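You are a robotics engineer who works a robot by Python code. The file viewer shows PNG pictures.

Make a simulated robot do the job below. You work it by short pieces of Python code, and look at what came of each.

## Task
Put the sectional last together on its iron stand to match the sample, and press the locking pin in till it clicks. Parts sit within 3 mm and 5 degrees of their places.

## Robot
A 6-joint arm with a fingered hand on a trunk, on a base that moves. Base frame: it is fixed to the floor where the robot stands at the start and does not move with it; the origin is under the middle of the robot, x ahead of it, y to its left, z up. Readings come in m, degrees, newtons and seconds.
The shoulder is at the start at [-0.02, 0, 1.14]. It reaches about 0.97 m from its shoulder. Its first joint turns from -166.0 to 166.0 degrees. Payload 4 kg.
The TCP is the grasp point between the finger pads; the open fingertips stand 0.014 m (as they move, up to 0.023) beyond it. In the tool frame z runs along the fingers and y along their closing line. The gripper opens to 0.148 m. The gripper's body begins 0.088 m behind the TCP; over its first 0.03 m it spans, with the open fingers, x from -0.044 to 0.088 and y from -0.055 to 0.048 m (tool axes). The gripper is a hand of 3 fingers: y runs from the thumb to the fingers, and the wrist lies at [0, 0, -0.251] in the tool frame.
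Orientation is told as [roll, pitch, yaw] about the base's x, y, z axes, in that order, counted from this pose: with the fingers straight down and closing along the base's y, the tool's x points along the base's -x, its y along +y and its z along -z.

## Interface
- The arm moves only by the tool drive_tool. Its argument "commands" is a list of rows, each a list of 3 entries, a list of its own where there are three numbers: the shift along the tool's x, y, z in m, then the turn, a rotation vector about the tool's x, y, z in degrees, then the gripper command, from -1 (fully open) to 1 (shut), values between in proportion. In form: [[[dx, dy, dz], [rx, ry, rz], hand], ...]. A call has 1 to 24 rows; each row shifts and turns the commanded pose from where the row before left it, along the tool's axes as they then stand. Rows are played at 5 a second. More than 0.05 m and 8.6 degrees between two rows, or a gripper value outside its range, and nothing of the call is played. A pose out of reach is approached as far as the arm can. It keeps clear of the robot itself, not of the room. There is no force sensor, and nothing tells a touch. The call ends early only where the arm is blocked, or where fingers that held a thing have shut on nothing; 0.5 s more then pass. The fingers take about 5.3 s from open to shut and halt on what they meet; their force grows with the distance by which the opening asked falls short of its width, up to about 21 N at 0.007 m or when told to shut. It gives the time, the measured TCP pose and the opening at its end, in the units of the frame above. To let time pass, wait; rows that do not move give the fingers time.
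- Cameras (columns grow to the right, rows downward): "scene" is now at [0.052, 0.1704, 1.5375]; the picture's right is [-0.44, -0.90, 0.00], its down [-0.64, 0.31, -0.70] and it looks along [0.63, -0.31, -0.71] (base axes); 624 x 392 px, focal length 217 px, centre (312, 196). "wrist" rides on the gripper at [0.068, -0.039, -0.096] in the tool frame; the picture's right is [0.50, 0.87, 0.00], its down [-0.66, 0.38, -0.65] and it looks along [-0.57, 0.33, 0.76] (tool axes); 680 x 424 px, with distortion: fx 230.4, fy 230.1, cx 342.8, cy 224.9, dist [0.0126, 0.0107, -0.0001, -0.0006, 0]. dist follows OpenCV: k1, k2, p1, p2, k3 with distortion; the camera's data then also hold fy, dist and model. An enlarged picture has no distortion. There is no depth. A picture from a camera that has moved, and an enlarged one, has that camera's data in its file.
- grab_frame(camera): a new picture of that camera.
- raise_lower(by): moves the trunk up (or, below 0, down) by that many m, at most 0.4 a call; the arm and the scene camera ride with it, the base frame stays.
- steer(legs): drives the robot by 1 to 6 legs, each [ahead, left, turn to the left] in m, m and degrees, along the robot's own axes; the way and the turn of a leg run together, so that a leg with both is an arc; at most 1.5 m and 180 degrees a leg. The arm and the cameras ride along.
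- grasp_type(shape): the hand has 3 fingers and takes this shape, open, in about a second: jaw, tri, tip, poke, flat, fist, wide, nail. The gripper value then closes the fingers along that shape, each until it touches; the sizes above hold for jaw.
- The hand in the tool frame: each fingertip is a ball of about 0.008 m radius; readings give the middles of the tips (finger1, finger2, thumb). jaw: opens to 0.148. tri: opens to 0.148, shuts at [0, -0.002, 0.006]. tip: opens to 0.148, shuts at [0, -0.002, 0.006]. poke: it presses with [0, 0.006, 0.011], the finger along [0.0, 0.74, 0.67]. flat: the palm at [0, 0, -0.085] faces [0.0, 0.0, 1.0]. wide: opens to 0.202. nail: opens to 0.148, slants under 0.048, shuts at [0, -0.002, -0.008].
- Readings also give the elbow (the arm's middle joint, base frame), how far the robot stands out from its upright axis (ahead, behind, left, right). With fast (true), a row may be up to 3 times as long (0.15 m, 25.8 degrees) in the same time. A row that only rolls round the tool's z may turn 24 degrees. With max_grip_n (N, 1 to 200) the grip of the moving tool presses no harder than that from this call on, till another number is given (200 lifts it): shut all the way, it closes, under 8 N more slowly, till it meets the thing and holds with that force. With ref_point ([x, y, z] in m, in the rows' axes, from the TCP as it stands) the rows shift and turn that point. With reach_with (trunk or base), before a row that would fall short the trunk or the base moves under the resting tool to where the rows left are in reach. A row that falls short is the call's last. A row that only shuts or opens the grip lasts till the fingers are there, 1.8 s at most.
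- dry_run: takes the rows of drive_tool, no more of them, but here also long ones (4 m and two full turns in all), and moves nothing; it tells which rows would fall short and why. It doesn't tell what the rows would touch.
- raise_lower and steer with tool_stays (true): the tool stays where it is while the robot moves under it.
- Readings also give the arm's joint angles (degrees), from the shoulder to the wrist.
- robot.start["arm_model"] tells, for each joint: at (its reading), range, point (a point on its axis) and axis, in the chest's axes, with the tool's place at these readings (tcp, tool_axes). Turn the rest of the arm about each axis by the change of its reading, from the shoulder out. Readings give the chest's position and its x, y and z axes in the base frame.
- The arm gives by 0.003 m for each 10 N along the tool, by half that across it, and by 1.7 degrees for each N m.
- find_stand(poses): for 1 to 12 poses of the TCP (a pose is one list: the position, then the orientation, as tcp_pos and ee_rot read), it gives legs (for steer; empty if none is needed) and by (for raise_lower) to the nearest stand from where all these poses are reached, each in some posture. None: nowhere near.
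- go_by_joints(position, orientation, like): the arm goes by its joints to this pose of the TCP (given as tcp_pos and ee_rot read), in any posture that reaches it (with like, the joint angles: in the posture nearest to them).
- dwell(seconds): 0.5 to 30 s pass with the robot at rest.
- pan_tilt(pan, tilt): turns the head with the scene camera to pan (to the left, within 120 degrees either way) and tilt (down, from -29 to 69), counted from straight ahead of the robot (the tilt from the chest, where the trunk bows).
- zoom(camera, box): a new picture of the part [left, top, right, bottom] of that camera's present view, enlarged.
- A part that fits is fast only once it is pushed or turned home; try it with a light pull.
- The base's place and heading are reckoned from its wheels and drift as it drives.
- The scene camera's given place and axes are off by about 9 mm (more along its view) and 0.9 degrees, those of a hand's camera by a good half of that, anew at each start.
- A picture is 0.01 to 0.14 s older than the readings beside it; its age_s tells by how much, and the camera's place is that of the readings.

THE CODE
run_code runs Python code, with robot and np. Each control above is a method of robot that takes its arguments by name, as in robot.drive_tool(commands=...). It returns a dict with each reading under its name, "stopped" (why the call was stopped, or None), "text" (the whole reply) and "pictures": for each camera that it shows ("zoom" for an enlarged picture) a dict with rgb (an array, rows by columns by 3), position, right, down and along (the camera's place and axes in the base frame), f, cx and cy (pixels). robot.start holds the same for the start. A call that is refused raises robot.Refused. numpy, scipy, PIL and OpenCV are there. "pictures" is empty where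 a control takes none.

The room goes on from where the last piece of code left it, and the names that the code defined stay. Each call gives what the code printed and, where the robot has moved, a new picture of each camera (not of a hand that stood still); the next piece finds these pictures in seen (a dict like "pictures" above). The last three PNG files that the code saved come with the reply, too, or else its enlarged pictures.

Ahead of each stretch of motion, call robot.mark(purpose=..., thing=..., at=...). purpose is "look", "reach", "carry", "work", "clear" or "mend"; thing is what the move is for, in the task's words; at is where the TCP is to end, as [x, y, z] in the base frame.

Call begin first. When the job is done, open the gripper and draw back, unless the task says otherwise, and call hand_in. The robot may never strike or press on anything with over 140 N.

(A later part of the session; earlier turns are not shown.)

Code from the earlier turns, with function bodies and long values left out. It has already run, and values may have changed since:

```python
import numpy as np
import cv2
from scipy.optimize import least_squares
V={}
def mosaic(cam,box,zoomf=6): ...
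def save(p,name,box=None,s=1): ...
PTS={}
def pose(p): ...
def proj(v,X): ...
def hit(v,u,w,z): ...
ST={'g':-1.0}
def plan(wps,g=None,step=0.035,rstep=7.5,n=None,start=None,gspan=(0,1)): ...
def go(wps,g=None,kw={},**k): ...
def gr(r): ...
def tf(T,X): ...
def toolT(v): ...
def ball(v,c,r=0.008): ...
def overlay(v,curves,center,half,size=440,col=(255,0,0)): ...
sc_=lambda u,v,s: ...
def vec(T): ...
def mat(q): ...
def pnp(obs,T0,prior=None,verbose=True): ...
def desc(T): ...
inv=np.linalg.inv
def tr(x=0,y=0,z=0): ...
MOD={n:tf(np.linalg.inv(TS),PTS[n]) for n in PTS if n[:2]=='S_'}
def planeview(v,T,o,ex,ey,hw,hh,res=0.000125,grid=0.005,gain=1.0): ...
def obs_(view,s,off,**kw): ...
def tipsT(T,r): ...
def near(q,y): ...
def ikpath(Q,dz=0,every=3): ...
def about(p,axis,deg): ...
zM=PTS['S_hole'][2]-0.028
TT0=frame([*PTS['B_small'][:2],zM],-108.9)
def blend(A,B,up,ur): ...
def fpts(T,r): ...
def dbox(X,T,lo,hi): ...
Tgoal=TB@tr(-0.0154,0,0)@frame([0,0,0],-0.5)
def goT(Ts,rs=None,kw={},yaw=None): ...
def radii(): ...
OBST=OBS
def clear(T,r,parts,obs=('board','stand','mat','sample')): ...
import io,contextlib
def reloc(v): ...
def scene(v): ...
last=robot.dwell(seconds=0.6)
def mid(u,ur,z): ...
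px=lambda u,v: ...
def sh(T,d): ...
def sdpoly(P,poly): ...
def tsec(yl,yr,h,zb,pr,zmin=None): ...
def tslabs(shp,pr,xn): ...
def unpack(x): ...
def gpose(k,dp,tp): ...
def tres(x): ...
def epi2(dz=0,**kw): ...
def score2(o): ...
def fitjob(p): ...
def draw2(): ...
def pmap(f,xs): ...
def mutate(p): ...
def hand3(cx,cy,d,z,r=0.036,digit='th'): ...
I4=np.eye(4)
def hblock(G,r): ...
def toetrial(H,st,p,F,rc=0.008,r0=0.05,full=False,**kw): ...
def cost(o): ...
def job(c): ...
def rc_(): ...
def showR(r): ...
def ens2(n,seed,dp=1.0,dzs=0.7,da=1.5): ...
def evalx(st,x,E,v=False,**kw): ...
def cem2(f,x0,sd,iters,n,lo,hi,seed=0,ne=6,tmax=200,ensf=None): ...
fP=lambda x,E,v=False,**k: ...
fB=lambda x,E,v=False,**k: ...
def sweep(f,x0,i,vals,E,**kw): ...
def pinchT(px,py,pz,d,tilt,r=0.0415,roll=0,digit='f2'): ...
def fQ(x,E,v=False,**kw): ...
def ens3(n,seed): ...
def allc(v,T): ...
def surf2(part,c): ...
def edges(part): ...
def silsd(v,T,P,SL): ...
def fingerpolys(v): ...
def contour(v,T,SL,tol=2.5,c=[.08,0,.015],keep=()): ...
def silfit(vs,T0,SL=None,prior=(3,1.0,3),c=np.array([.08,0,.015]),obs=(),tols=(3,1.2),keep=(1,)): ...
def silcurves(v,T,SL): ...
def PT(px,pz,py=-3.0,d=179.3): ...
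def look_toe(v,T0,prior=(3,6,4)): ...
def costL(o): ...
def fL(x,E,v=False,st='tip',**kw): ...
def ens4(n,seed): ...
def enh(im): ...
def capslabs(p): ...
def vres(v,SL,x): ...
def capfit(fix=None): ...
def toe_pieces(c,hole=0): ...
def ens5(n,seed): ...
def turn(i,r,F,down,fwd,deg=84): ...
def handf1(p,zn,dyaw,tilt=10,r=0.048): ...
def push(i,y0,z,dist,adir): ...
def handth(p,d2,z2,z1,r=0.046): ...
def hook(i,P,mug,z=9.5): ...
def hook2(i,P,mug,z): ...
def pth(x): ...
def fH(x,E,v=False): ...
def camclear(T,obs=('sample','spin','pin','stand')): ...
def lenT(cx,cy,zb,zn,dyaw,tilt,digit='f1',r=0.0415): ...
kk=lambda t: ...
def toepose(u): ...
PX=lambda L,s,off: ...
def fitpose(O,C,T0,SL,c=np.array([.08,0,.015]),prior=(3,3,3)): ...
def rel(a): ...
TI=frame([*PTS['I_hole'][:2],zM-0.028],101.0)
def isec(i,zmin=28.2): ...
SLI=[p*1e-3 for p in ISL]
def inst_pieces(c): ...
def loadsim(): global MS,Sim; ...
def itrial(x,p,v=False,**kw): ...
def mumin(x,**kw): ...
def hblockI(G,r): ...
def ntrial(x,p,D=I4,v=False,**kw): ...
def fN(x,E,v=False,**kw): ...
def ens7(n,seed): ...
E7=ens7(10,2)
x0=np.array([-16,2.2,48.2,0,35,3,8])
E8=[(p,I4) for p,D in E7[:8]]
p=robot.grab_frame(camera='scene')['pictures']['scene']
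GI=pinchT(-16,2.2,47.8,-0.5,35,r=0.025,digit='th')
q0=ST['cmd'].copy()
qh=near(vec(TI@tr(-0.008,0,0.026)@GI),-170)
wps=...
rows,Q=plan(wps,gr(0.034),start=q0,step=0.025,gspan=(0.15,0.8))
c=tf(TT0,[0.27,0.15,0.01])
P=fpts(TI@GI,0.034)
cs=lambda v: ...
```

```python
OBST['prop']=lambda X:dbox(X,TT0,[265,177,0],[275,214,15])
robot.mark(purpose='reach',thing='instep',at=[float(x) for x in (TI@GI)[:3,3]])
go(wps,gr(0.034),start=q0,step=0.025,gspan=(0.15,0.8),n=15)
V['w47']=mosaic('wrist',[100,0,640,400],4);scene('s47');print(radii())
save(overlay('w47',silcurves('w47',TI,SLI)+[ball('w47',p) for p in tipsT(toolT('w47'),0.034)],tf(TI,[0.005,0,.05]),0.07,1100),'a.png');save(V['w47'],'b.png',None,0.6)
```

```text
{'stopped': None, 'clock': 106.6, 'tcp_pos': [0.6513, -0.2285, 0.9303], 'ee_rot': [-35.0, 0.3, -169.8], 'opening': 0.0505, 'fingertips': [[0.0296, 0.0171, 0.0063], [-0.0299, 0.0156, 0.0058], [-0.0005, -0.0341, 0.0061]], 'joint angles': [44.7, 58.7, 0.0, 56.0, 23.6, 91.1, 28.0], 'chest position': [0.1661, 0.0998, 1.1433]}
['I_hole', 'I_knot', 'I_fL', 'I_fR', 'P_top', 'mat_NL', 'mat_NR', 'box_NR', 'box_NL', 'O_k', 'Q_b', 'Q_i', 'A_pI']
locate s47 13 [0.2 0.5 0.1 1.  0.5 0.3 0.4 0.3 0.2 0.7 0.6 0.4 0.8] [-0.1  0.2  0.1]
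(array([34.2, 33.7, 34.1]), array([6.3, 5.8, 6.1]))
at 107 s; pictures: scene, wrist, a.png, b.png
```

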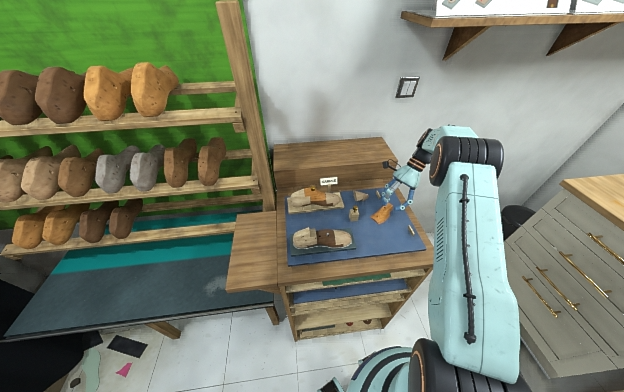

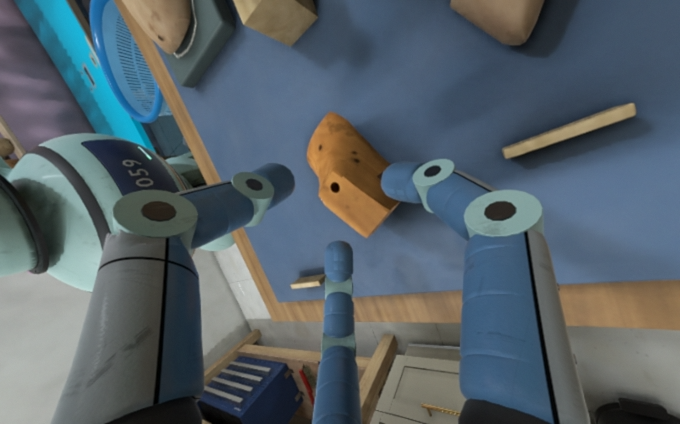

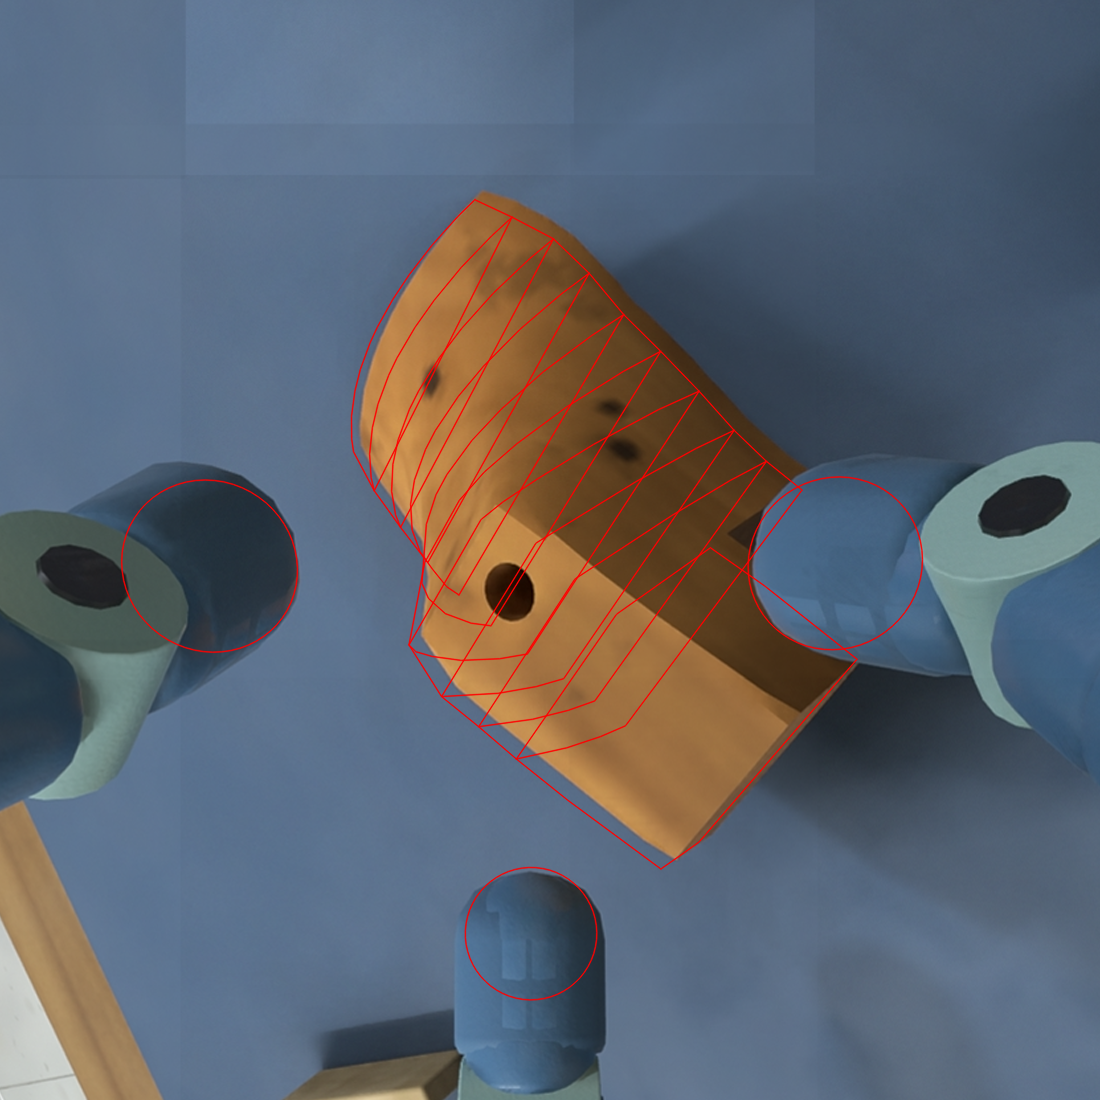

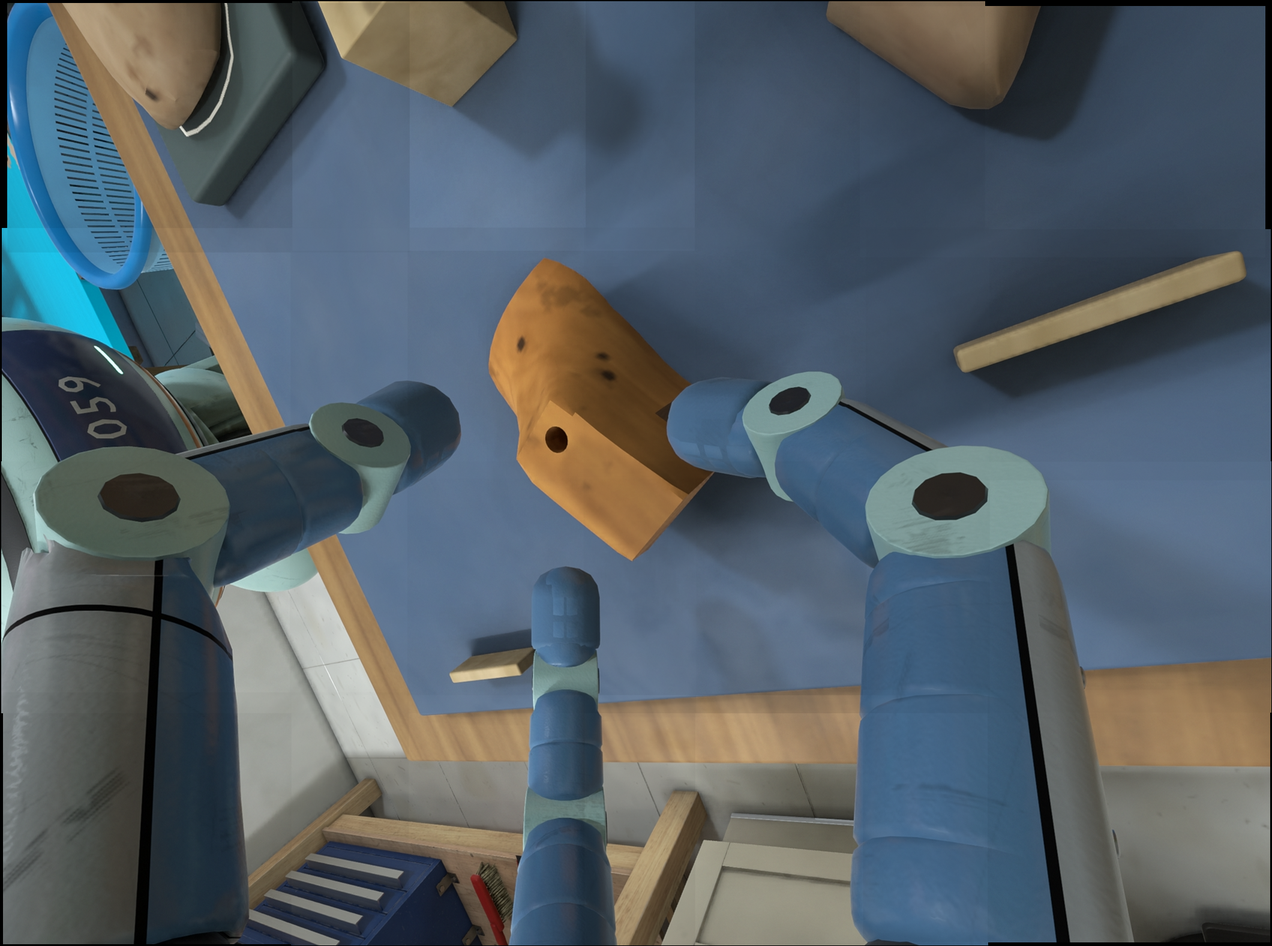

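```python
save(V['w47'],'a.png',(780,400,1240,960),2.3)
c=tf(TI,[0.008,0,0.045])
for v,fn,h,s in(('s47','b.png',85,6),('w2','c.png',None,None)):
    u=proj(v,c).astype(int)
    if h is None: h=int(0.05*V[v]['f']/np.linalg.norm(pose(v)[1]-c)*1.15);s=round(550/h,1)
    print(v,u-h,s);save(V[v],fn,(*(u-h),*(u+h)),s)
```

```text
s47 [557 160] 6
w2 [387 792] 1.7
at 107 s; pictures: a.png, b.png, c.png
```

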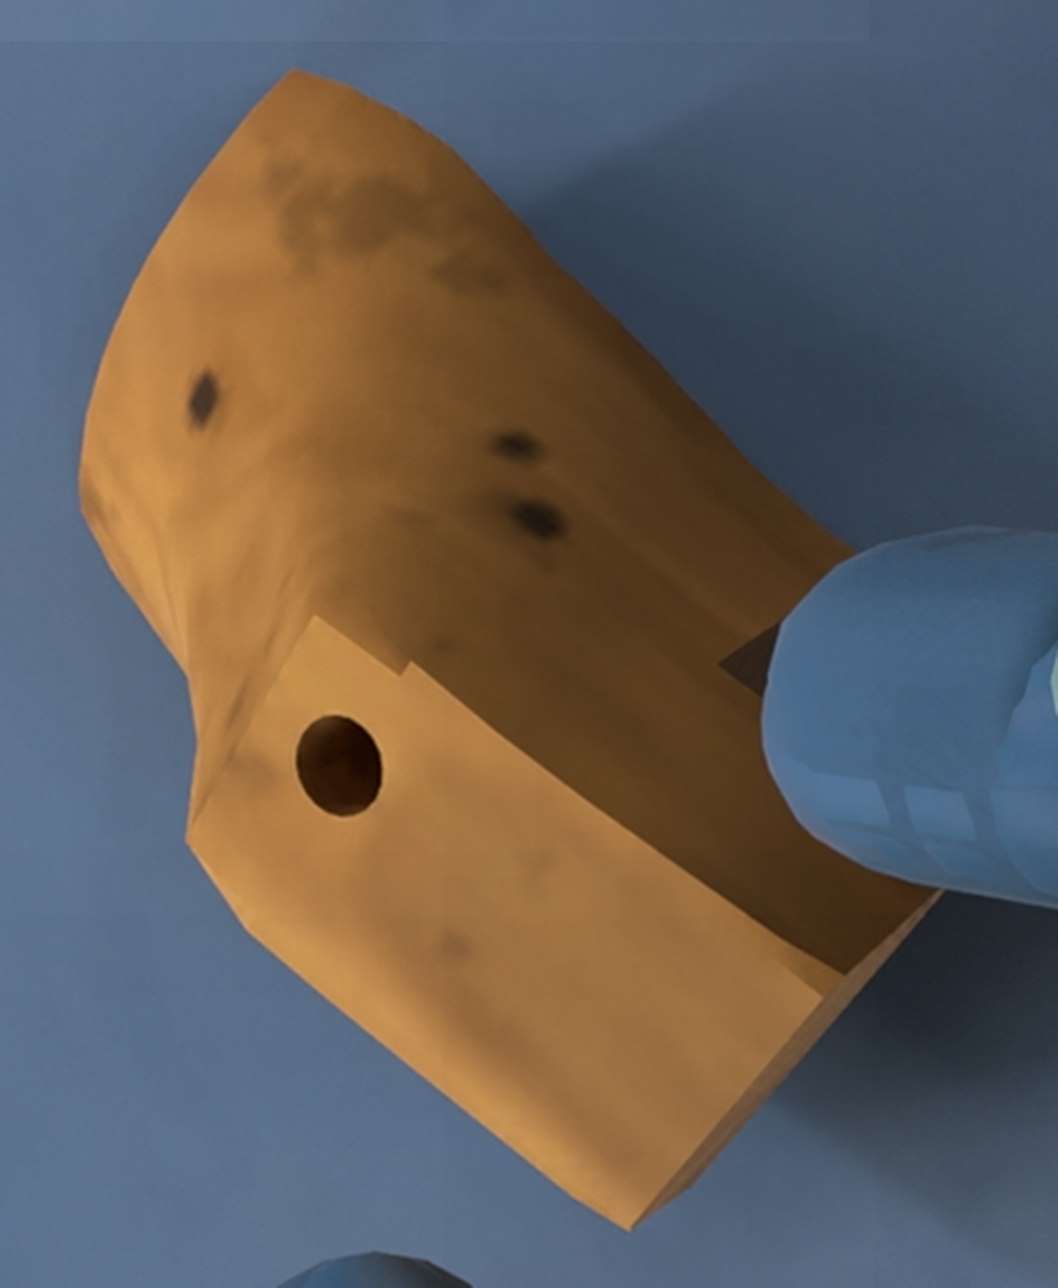

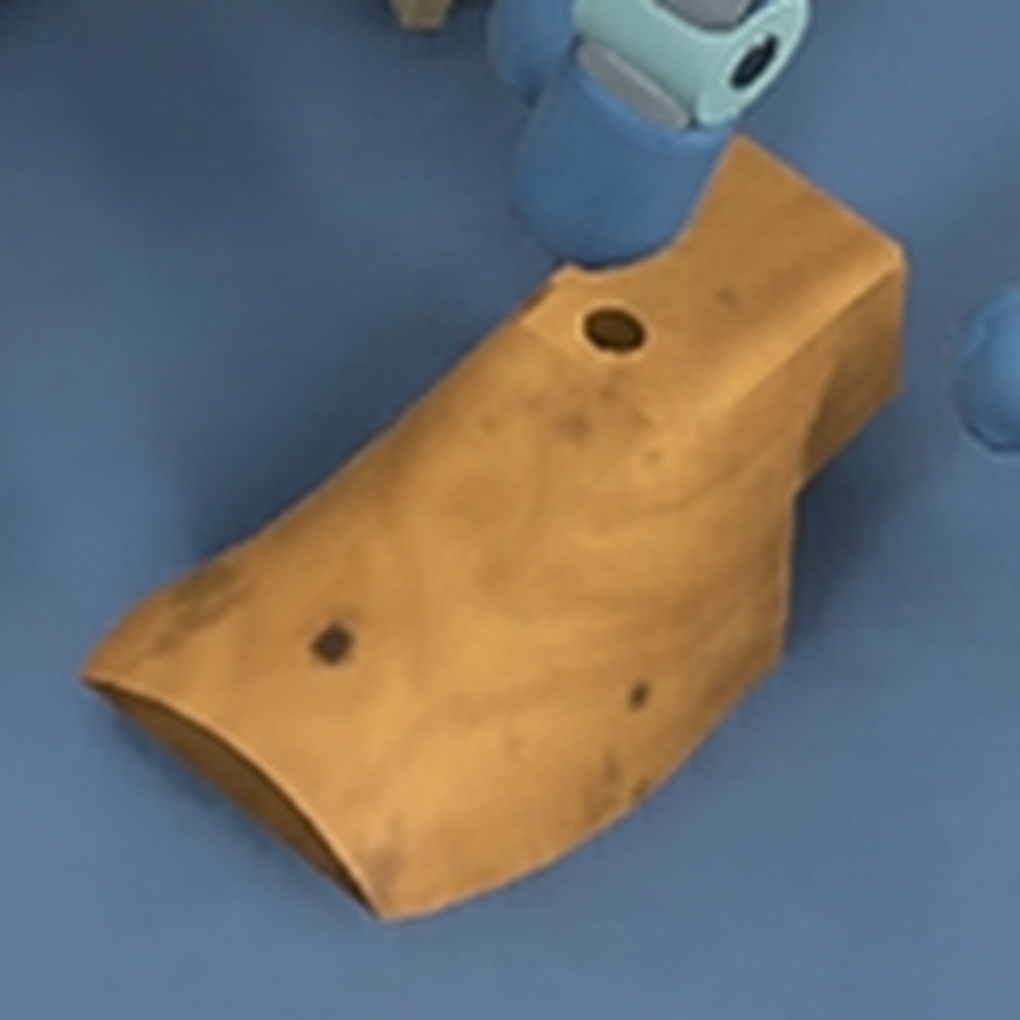

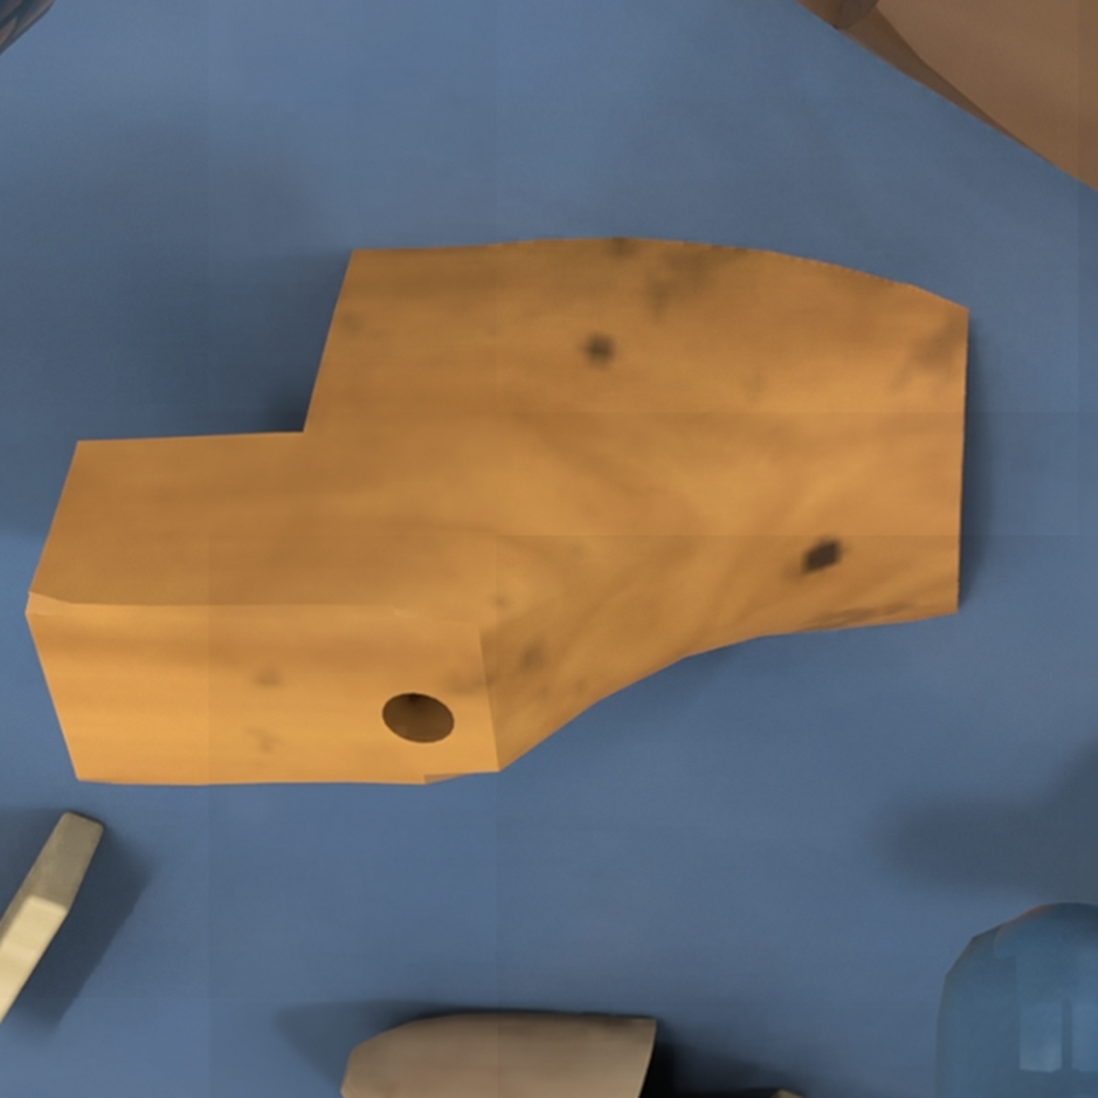

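```python
O47=obs_('w47',2.3,(780,400),i_hole=(339,766),i_knot=(203,400),i_tL=(630,1230),i_tR=(822,995),i_nR=(316,615),i_nL=(186,838),i_fR=(294,68),i_fL=(81,509),i_iR=(719,665),i_k3=(516,445),i_k4=(538,520),i_k5=(456,946))
OI=O47+obs_('s47',6,(557,160),i_hole=(615,331),i_knot=(334,644),i_tR=(740,130),i_nR=(524,321),i_fR=(79,678),i_fL=(384,923),i_iL=(795,495),i_bL=(784,655),i_oL=(901,386),i_k2=(638,694),i_k5=(727,296))+obs_('w2',1.7,(387,792),i_hole=(418,717),i_knot=(822,555),i_tL=(26,611),i_tR=(78,779),i_nR=(499,771),i_nL=(479,627),i_fL=(968,311),i_iL=(304,432),i_bL=(353,251),i_oL=(78,441),i_k2=(599,348),i_k5=(266,678))
PR=dict(i_hole=([0,0,69.3],[.01,.01,.3]),i_knot=([35.3,.3,42.5],[2,2,2]),i_tL=([-33.5,10.7,69.3],[1,1,1]),i_tR=([-33.5,-11.2,69.3],[1,1,1]),i_nR=([6.7,-7,69.3],[1,1,1]),i_nL=([6.7,12,69.3],[1,1,1]),
 i_fR=([49.3,-21.5,28],[.6,.5,.3]),i_fL=([49.3,20.8,28],[.6,.5,.3]),i_iR=([-12.2,-15.2,51.4],[.7,.5,.5]),i_iL=([-12.2,18.9,51.4],[.7,.5,.5]),i_bL=([-12.2,24.3,28],[.7,.3,.3]),i_oL=([-33.5,16,51.4],[1,.7,.5]),i_k2=([12.4,23.7,41],[2,2,2]),i_k3=([10,-17,43],[5,2,5]),i_k4=([5,-15,49],[5,2,5]),i_k5=([-13.5,4,69.3],[2,2,1]))
EQ=[(2,['i_hole','i_tL','i_tR','i_nR','i_nL','i_k5']),(0,['i_tL','i_tR','i_oL']),(0,['i_nL','i_nR']),(0,['i_fL','i_fR']),(2,['i_fL','i_fR','i_bL']),(0,['i_iR','i_iL','i_bL']),(2,['i_iR','i_iL','i_oL'])]
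def localBA(O,T0s):
    N=list(PR);VS=list(T0s);c=np.array([0.005,0,0.05])
    mk=lambda v,x:T0s[v]@tr(*(x[:3]*1e-3))@about(c,x[3:]/max(np.linalg.norm(x[3:]),1e-9),np.linalg.norm(x[3:]))
    def res(x):
        P=dict(zip(N,x[:3*len(N)].reshape(-1,3)));X=x[3*len(N):].reshape(-1,6);T={v:mk(v,X[i]) for i,v in enumerate(VS)}
        out=[(proj(v,tf(T[v],P[n]*1e-3))-u)/(0.45 if v[0]=='s' else 0.9) for v,n,u in O]
        out+=[(P[n]-PR[n][0])/PR[n][1] for n in N]+[np.diff([P[n][a] for n in g])/0.05 for a,g in EQ]+[(X/[3,3,3,.4,.4,3]).ravel()]
        return np.concatenate(out)
    s=least_squares(res,np.r_[np.ravel([PR[n][0] for n in N]),np.zeros(6*len(VS))],loss='soft_l1',f_scale=1.5);print([(v,n,round(r,1)) for (v,n,u),r in zip(O,np.linalg.norm(s.fun[:2*len(O)].reshape(-1,2),axis=1)) if r>1.8])
    for n,p in zip(N,s.x[:3*len(N)].reshape(-1,3)): MOD[n]=p*1e-3
    print({n:(MOD[n]*1e3).round(1).tolist() for n in N});return {v:mk(v,x) for v,x in zip(VS,s.x[3*len(N):].reshape(-1,6))}
TV=localBA(OI,dict(w47=TI,s47=TI,w2=TI))
for v in TV: print(v,(tf(inv(TI)@TV[v],[0,0,.05])*1e3).round(1),desc(inv(TI)@TV[v])[1])
G47=inv(TV['w47'])@toolT('w47');print(desc(G47),desc(inv(TI)@mat(ST['cmd'])))
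```

```text
[]
{'i_hole': [0.0, -0.0, 69.2], 'i_knot': [35.6, -1.2, 42.3], 'i_tL': [-33.8, 11.2, 69.2], 'i_tR': [-33.7, -10.5, 69.3], 'i_nR': [6.8, -7.0, 69.2], 'i_nL': [6.8, 12.1, 69.3], 'i_fR': [49.4, -21.4, 28.1], 'i_fL': [49.4, 20.8, 28.1], 'i_iR': [-12.4, -15.1, 51.2], 'i_iL': [-12.4, 19.1, 51.1], 'i_bL': [-12.4, 24.1, 28.1], 'i_oL': [-33.7, 16.5, 51.2], 'i_k2': [13.8, 22.4, 40.0], 'i_k3': [10.1, -15.8, 45.7], 'i_k4': [4.1, -14.3, 50.2], 'i_k5': [-13.4, 4.1, 69.2]}
w47 [-0.2 -1.8 49.3] [0.18 0.1  0.27]
s47 [-0.4 -0.2 49.9] [0.06 0.31 0.36]
w2 [-0.2 -0.6 49.6] [-0.11  0.12  0.18]
(array([-16.5 ,   1.9 ,  87.19]), array([-144.96,   -0.38,  -90.99])) (array([-16.92,   2.14,  85.48]), array([-145. ,    0. ,  -90.5]))
at 107 s; pictures: none, as the robot has not moved
```

```python
GI=pinchT(-16.3,2.05,47.6,-0.3,35,r=0.025,digit='th')
C0=mat(ST['cmd']);TIc=C0@inv(G47);C1=TIc@GI
Ts=[blend(C0,C1,u,u) for u in(0.12,0.38,0.66,0.88,1)]
print([clear(T,0.034,[('inst',TIc)],obs=()) for T in Ts])
goT(Ts)
def warp_track(v,ref,O,Tref,Tnew,r=16,sr=22,minc=0.8):
    """track features from ref to v, warping by the predicted change of view"""
    A=cv2.cvtColor(V[ref]['rgb'],cv2.COLOR_RGB2LAB).astype(np.float32);B=cv2.cvtColor(V[v]['rgb'],cv2.COLOR_RGB2LAB).astype(np.float32);out=[]
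    for _,n,u in O:
        X=MOD[n];Rr,Pr=pose(ref);nz=np.array([0,0,1.]) if abs(X[2]-0.0692)<0.001 else Tref[:3,:3].T@(Pr-tf(Tref,X));nz/=np.linalg.norm(nz);e1=np.cross(nz,[1,0.3,0]);e1/=np.linalg.norm(e1);e2=np.cross(nz,e1)
        Q=X+0.002*np.array([[0,0,0],e1,e2]);a=proj(ref,tf(Tref,Q));b=proj(v,tf(Tnew,Q));M=cv2.getAffineTransform((a-a[0]+u).astype(np.float32),(b-b[0]+r).astype(np.float32))
        t=cv2.warpAffine(A,M,(2*r+1,)*2);s=cv2.warpAffine(B,np.array([[1,0,r+sr-b[0,0]],[0,1,r+sr-b[0,1]]]),(2*(r+sr)+1,)*2);m=cv2.matchTemplate(s,t,cv2.TM_CCOEFF_NORMED);j,i=np.unravel_index(m.argmax(),m.shape)
        if m.max()<minc or i in(0,2*sr) or j in(0,2*sr): continue
        sub=lambda a,b,c:0.5*(a-c)/(a-2*b+c);out.append((v,n,b[0]+[i-sr+sub(*m[j,i-1:i+2]),j-sr+sub(*m[j-1:j+2,i])]))
    print([o[1] for o in out]);return out
def look_inst(v,ref,O,Tref,G,sr=26):
    V[v]=mosaic('wrist',[100,0,640,400],4);Hn=toolT(v);T=Hn@inv(G);o=warp_track(v,ref,O,Tref,T,sr=sr)
    if len(o)>=5: T=pnp(o,T)
    G=inv(T)@Hn;print(radii(),'tips',(tf(G,last['fingertips'])*1e3).round(1).tolist(),'G',desc(G))
    save(overlay(v,[ball(v,tf(T,MOD[n]),0.0006) for n in PR]+[ball(v,p) for p in tf(Hn,last['fingertips'])],tf(T,[0.005,0,.05]),0.065,1000),'a.png');return T,G,o
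T48,G48,O48=look_inst('w48','w47',O47,TV['w47'],GI);print('want',desc(GI),(tipsT(G48,0.025)*1e3).round(1).tolist(),(tipsT(GI,0.025)*1e3).round(1).tolist())
```

```text
['inst[8, 10, 23]', 'inst[6, 8, 17]', 'inst[4, 5, 11]', 'inst[4, 5, 8]', 'inst[5, 5, 6]']
{'stopped': None, 'clock': 107.9, 'tcp_pos': [0.6478, -0.2202, 0.9037], 'ee_rot': [-35.1, -0.4, -168.8], 'opening': 0.0505, 'fingertips': [[0.0296, 0.0171, 0.0063], [-0.0299, 0.0156, 0.0058], [-0.0005, -0.0341, 0.0061]], 'joint angles': [43.9, 60.3, 0.0, 57.3, 23.2, 88.5, 27.1], 'chest position': [0.1662, 0.0997, 1.1433]}
['i_hole', 'i_knot', 'i_tR', 'i_nL', 'i_fR', 'i_fL', 'i_iR', 'i_k3', 'i_k4', 'i_k5']
pnp res [ 1.4  2.   6.8  5.4  1.3 15.2  3.2  1.5  1.2  1.3]
(array([34.2, 33.7, 34.1]), array([6.3, 5.8, 6.1])) tips [[-19.8, -29.3, 46.8], [-19.8, 30.2, 48.3], [21.9, 1.4, 76.0]] G (array([-9.72,  0.38, 61.8 ]), array([-145.7 ,    0.25,  -89.03]))
want (array([-9.22,  2.01, 59.28]), array([-145. ,    0. ,  -90.3])) [[-16.3, -21.3, 49.7], [-17.0, 22.0, 49.9], [14.3, 0.7, 70.9]] [[-16.1, -19.6, 47.2], [-15.9, 23.7, 47.2], [14.7, 1.9, 68.7]]
at 108 s; pictures: scene, wrist, a.png
```

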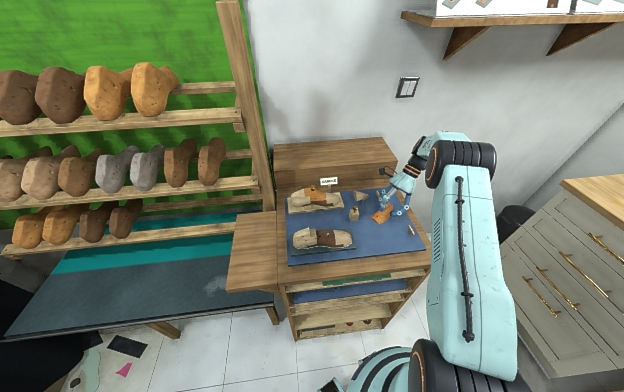

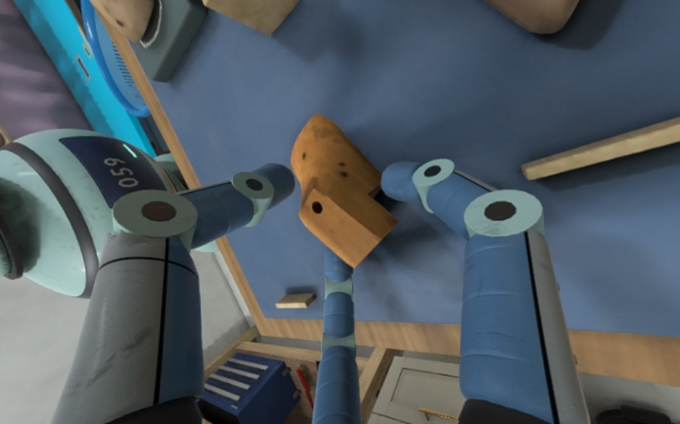

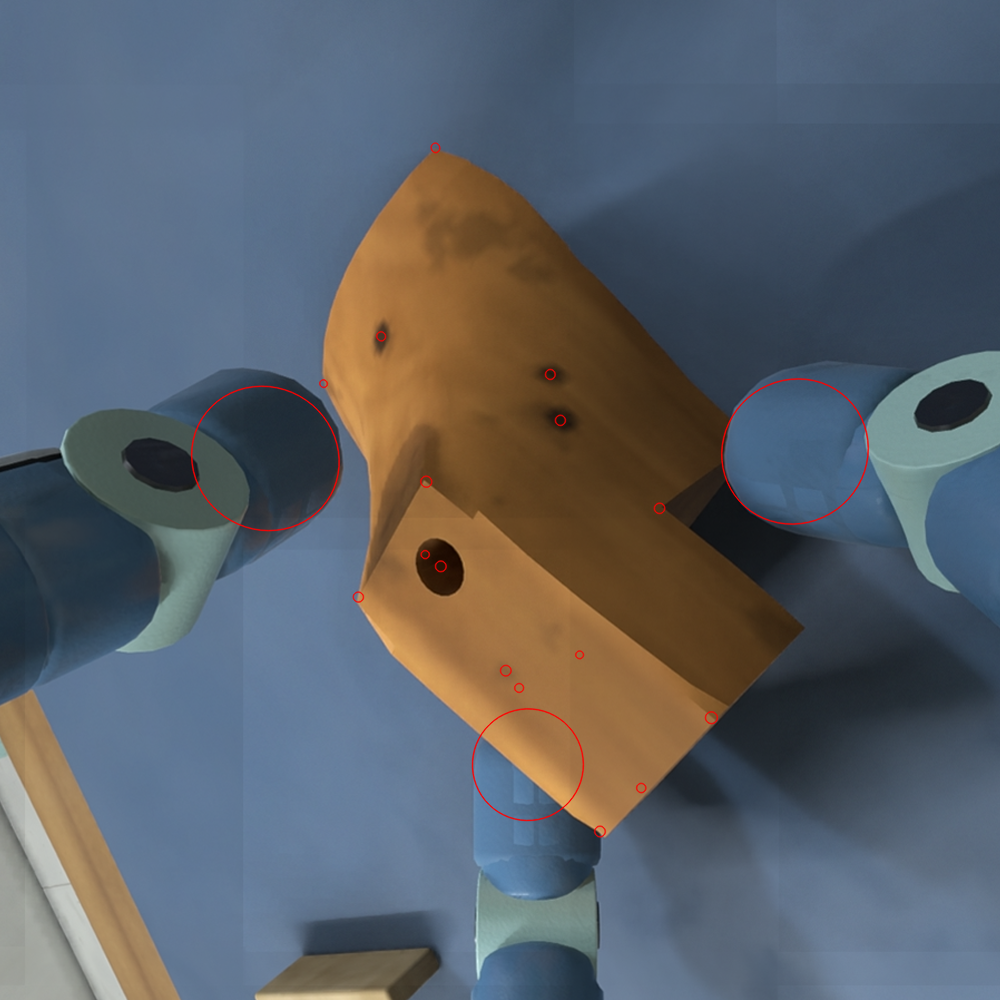

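```python
import inspect
save(V['w48'],'a.png',None,0.7)
print(V['w48']['rgb'].shape)
```

```text
(1577, 2120, 3)
at 108 s; pictures: a.png
```

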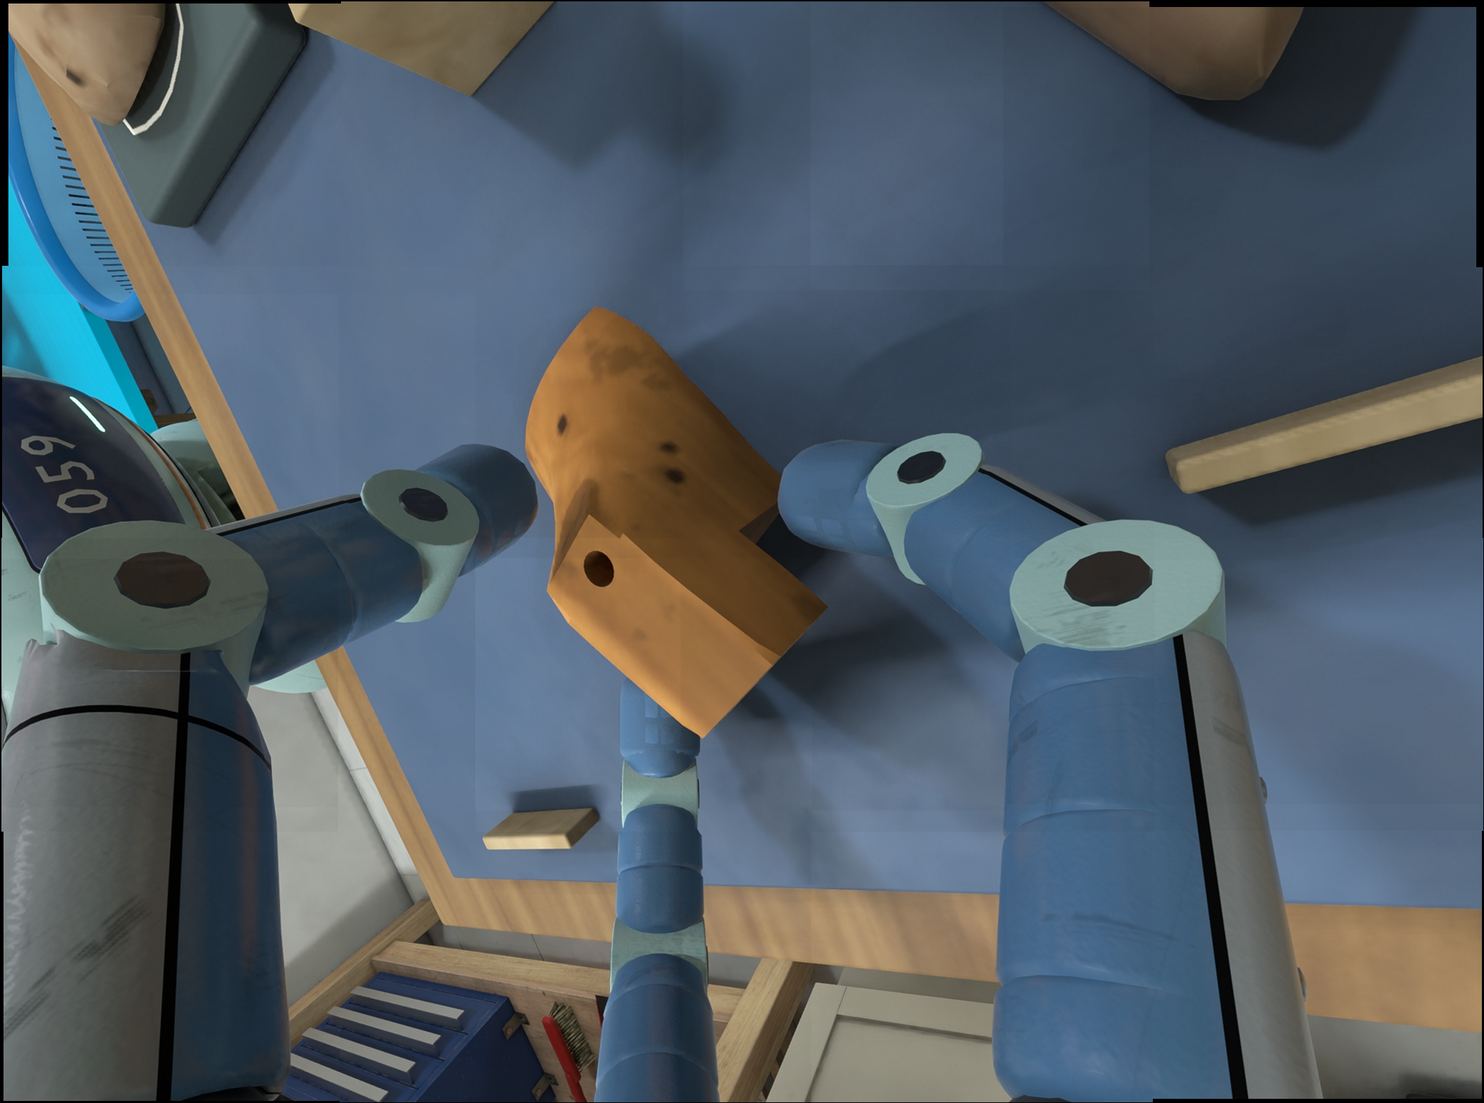

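```python
save(V['w48'],'a.png',(680,400,1280,1100),2)
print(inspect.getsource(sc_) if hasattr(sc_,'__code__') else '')
```

```text
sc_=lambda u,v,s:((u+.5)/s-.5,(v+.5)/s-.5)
at 108 s; pictures: a.png
```

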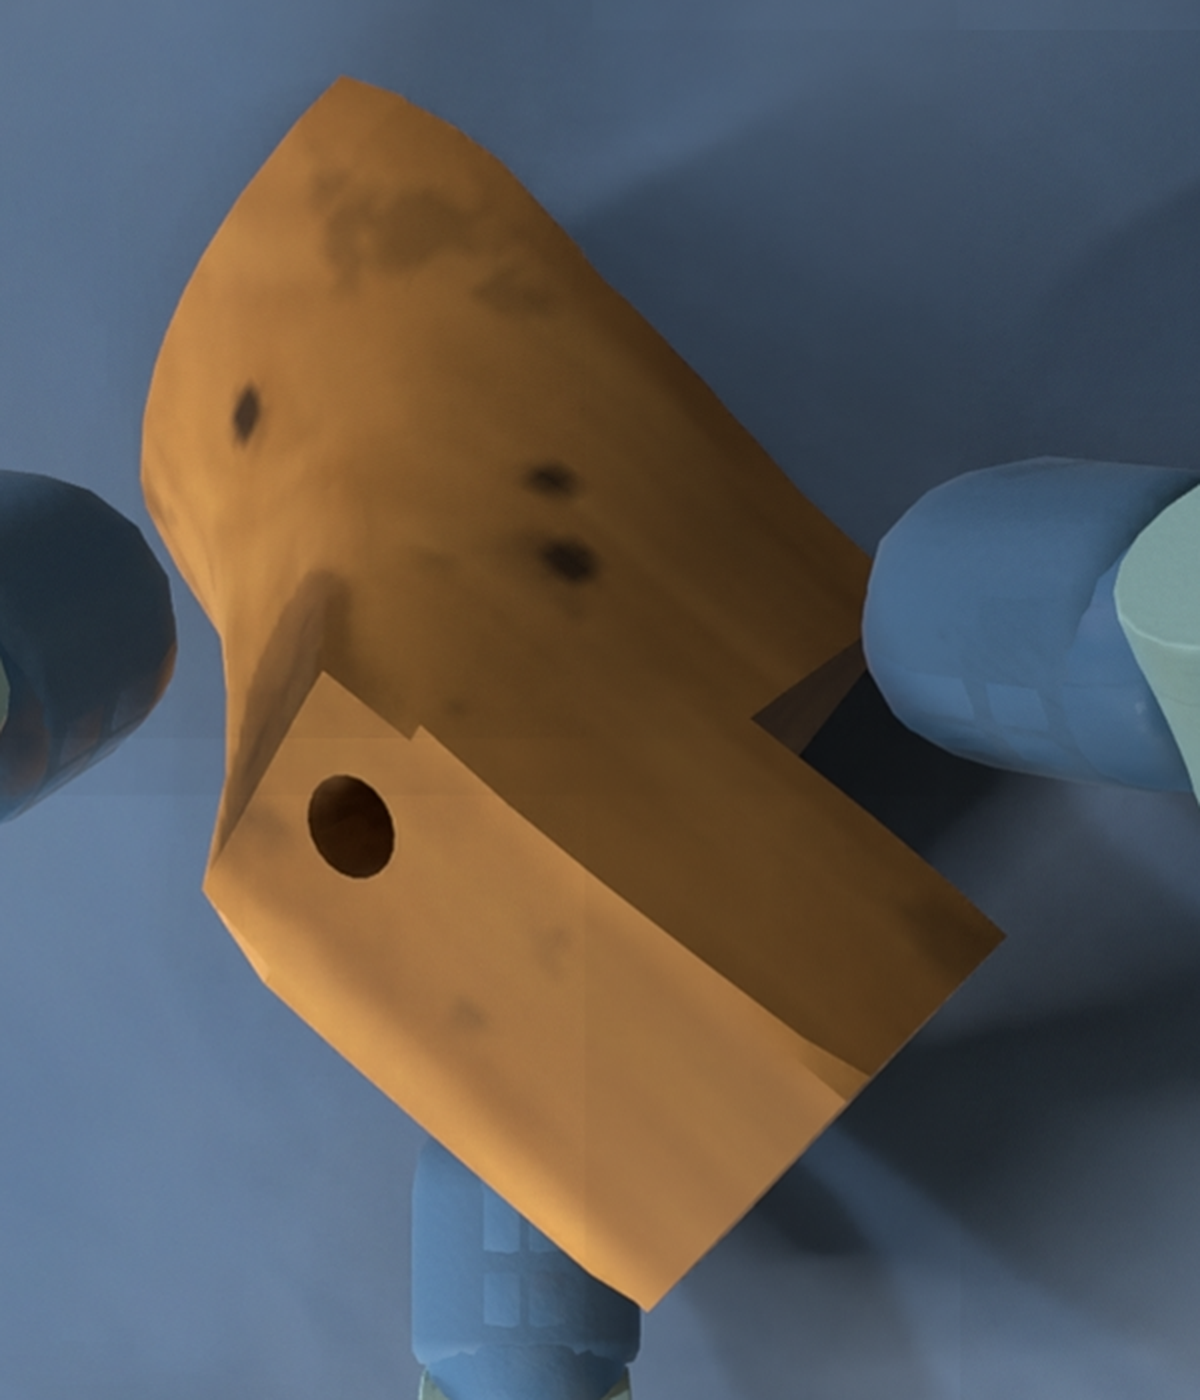

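```python
O48=obs_('w48',2,(680,400),i_hole=(351.5,826),i_knot=(247,414),i_tL=(648,1312),i_tR=(872,1077),i_nR=(323,671),i_nL=(203,887),i_fR=(342,75),i_iR=(751,718),i_k3=(550,479),i_k4=(569,560),i_k5=(466,1015))
Hn=toolT('w48')
for pr in [None,(0.01,0.4)]:
    T=pnp(O48,TI,prior=pr);G=inv(T)@Hn
    print(desc(G),(tf(G,last['fingertips'])*1e3).round(1).tolist(), desc(inv(TI)@T))
print('want',desc(GI))
print('by TI',desc(inv(TI)@Hn))
print('cmd vs reading',desc(inv(mat(ST['cmd']))@mat(np.r_[last['tcp_pos'],last['ee_rot']])), desc(inv(Hn)@mat(np.r_[last['tcp_pos'],last['ee_rot']])))
save(overlay('w48',[ball('w48',tf(T,MOD[n]),0.0006) for n in PR]+[ball('w48',p) for p in tf(Hn,last['fingertips'])],tf(T,[0.005,0,.05]),0.065,1000),'a.png')
T48,G48=T,G
```

```text
pnp res [ 0.3  1.7  0.2 13.   0.5  0.9  0.6  1.   1.2  0.6  3. ]
(array([-8.9 ,  1.86, 59.79]), array([-144.99,    0.06,  -90.18])) [[-19.4, -27.7, 44.8], [-18.3, 31.8, 46.1], [22.5, 2.3, 74.4]] (array([ 0.4 , -0.71,  0.36]), array([ 0.25, -0.02,  0.36]))
pnp res [ 0.2  1.5  0.3 13.2  0.4  0.9  0.4  0.9  1.2  0.5  3. ]
(array([-8.92,  1.82, 59.84]), array([-145.  ,    0.12,  -90.15])) [[-19.4, -27.7, 44.8], [-18.3, 31.8, 46.2], [22.5, 2.2, 74.4]] (array([ 0.43, -0.73,  0.31]), array([ 0.2 , -0.03,  0.33]))
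want (array([-9.22,  2.01, 59.28]), array([-145. ,    0. ,  -90.3]))
by TI (array([-8.54,  0.84, 60.15]), array([-144.97,    0.31,  -89.82]))
cmd vs reading (array([ 0.68, -0.8 , -0.19]), array([ 0.14, -0.02, -0.  ])) (array([-0.97,  1.6 ,  1.3 ]), array([ 0.07, -0.08,  0.03]))
at 108 s; pictures: a.png
```

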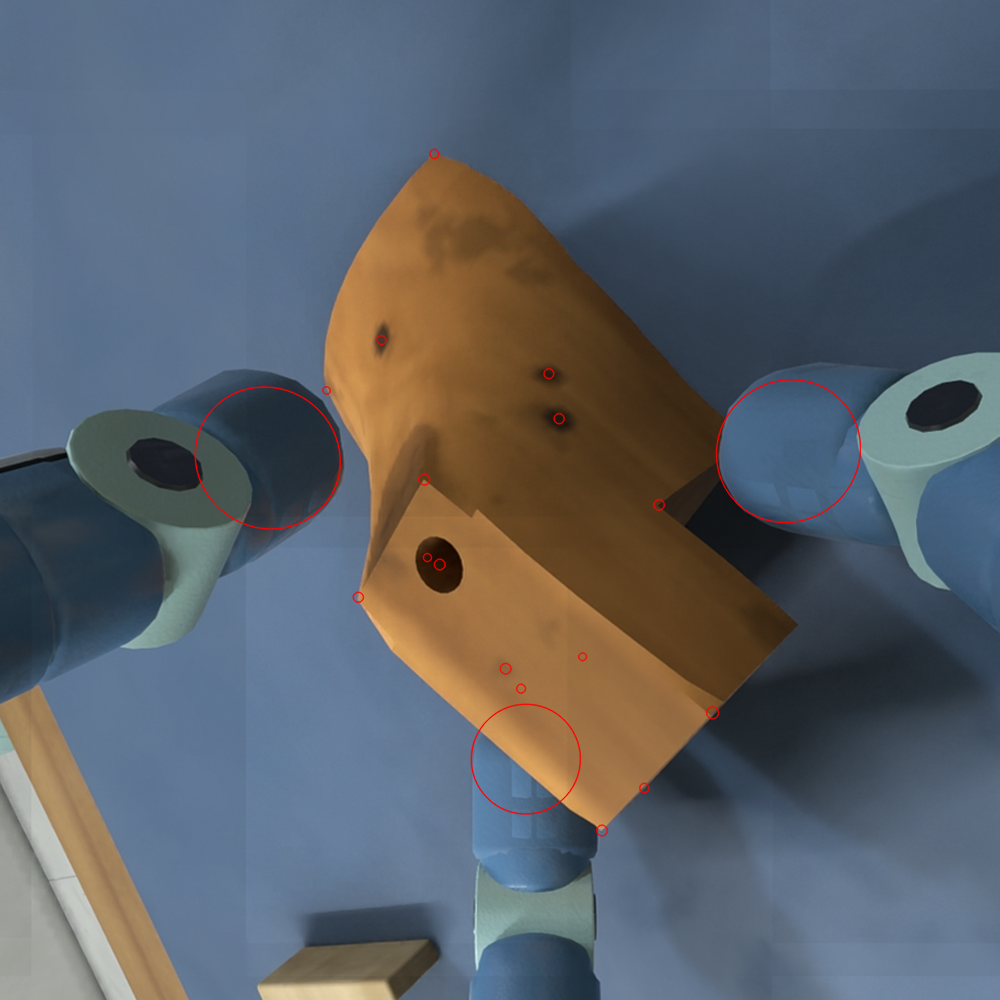

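```python
O48=[o for o in O48 if o[1]!='i_tR'];TV['w48']=T48
C=sh(mat(ST['cmd']),[0,0,-0.0012])
robot.mark(purpose='reach',thing='instep',at=C[:3,3].tolist())
goT([C,C,C,C],[0.029,0.020,0.020,0.020],kw=dict(max_grip_n=3))
T49,G49,O49=look_inst('w49','w48',O48,T48,G48)
```

```text
{'stopped': None, 'clock': 109.1, 'tcp_pos': [0.6489, -0.2215, 0.9033], 'ee_rot': [-35.1, -0.4, -168.9], 'opening': 0.0384, 'fingertips': [[0.0236, 0.0129, 0.0049], [-0.0227, 0.0132, 0.0059], [0.0002, -0.0271, 0.0062]], 'joint angles': [43.9, 60.4, 0.0, 57.3, 23.1, 88.4, 27.1], 'chest position': [0.166, 0.0998, 1.1433]}
['i_hole', 'i_knot', 'i_tL', 'i_nL', 'i_fR', 'i_k3', 'i_k4', 'i_k5']
pnp res [0.8 0.7 1.  0.7 0.1 0.8 0.2 2.2]
(array([26.9, 26.3, 27.1]), array([4.9, 5.9, 6.2])) tips [[-16.4, -21.7, 46.9], [-16.1, 24.6, 46.2], [17.1, 1.6, 68.9]] G (array([-8.65,  1.86, 58.45]), array([-144.99,    0.4 ,  -89.93]))
at 109 s; pictures: scene, wrist, a.png
```

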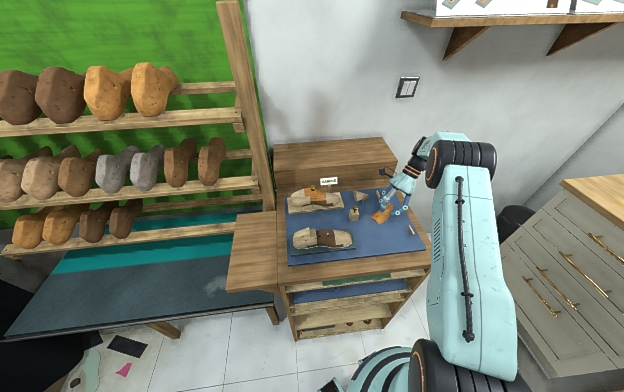

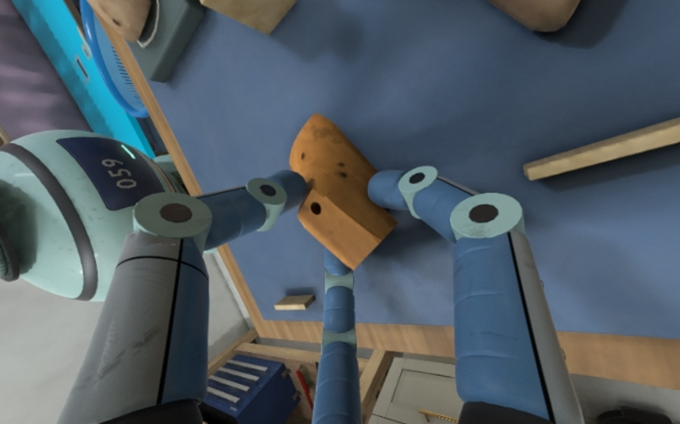

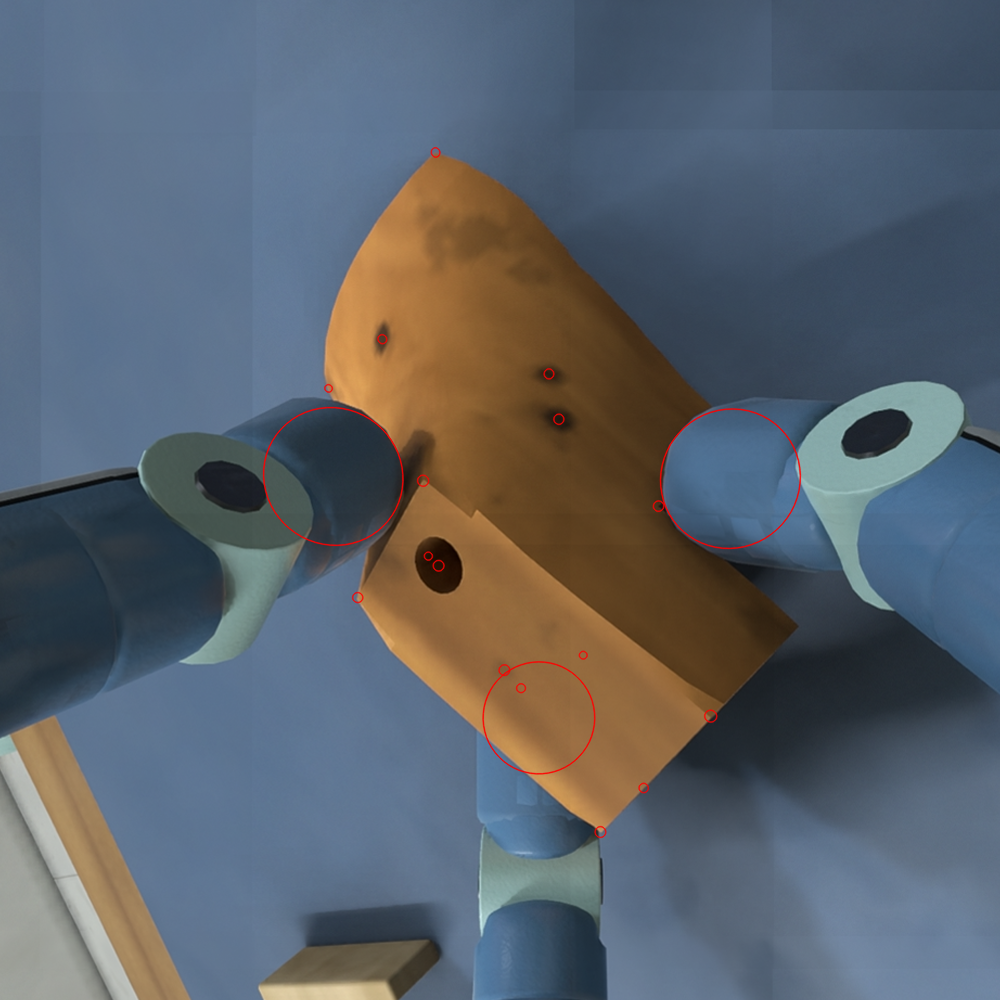

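```python
last=robot.dwell(seconds=0.7);print(radii(),last['opening'])
T49,G49,O49=look_inst('w49','w48',O48,T48,G49)
```

```text
(array([26.9, 26.3, 27.1]), array([4.9, 5.9, 6.2])) 0.0384
['i_hole', 'i_knot', 'i_tL', 'i_nL', 'i_fR', 'i_k3', 'i_k4', 'i_k5']
pnp res [0.8 1.3 0.7 1.3 0.4 0.7 0.4 2.3]
(array([26.9, 26.3, 27.1]), array([4.9, 5.9, 6.2])) tips [[-16.4, -21.7, 47.0], [-16.2, 24.6, 46.3], [17.1, 1.6, 69.0]] G (array([-8.67,  1.8 , 58.54]), array([-145.01,    0.42,  -89.83]))
at 110 s; pictures: scene, wrist, a.png
```

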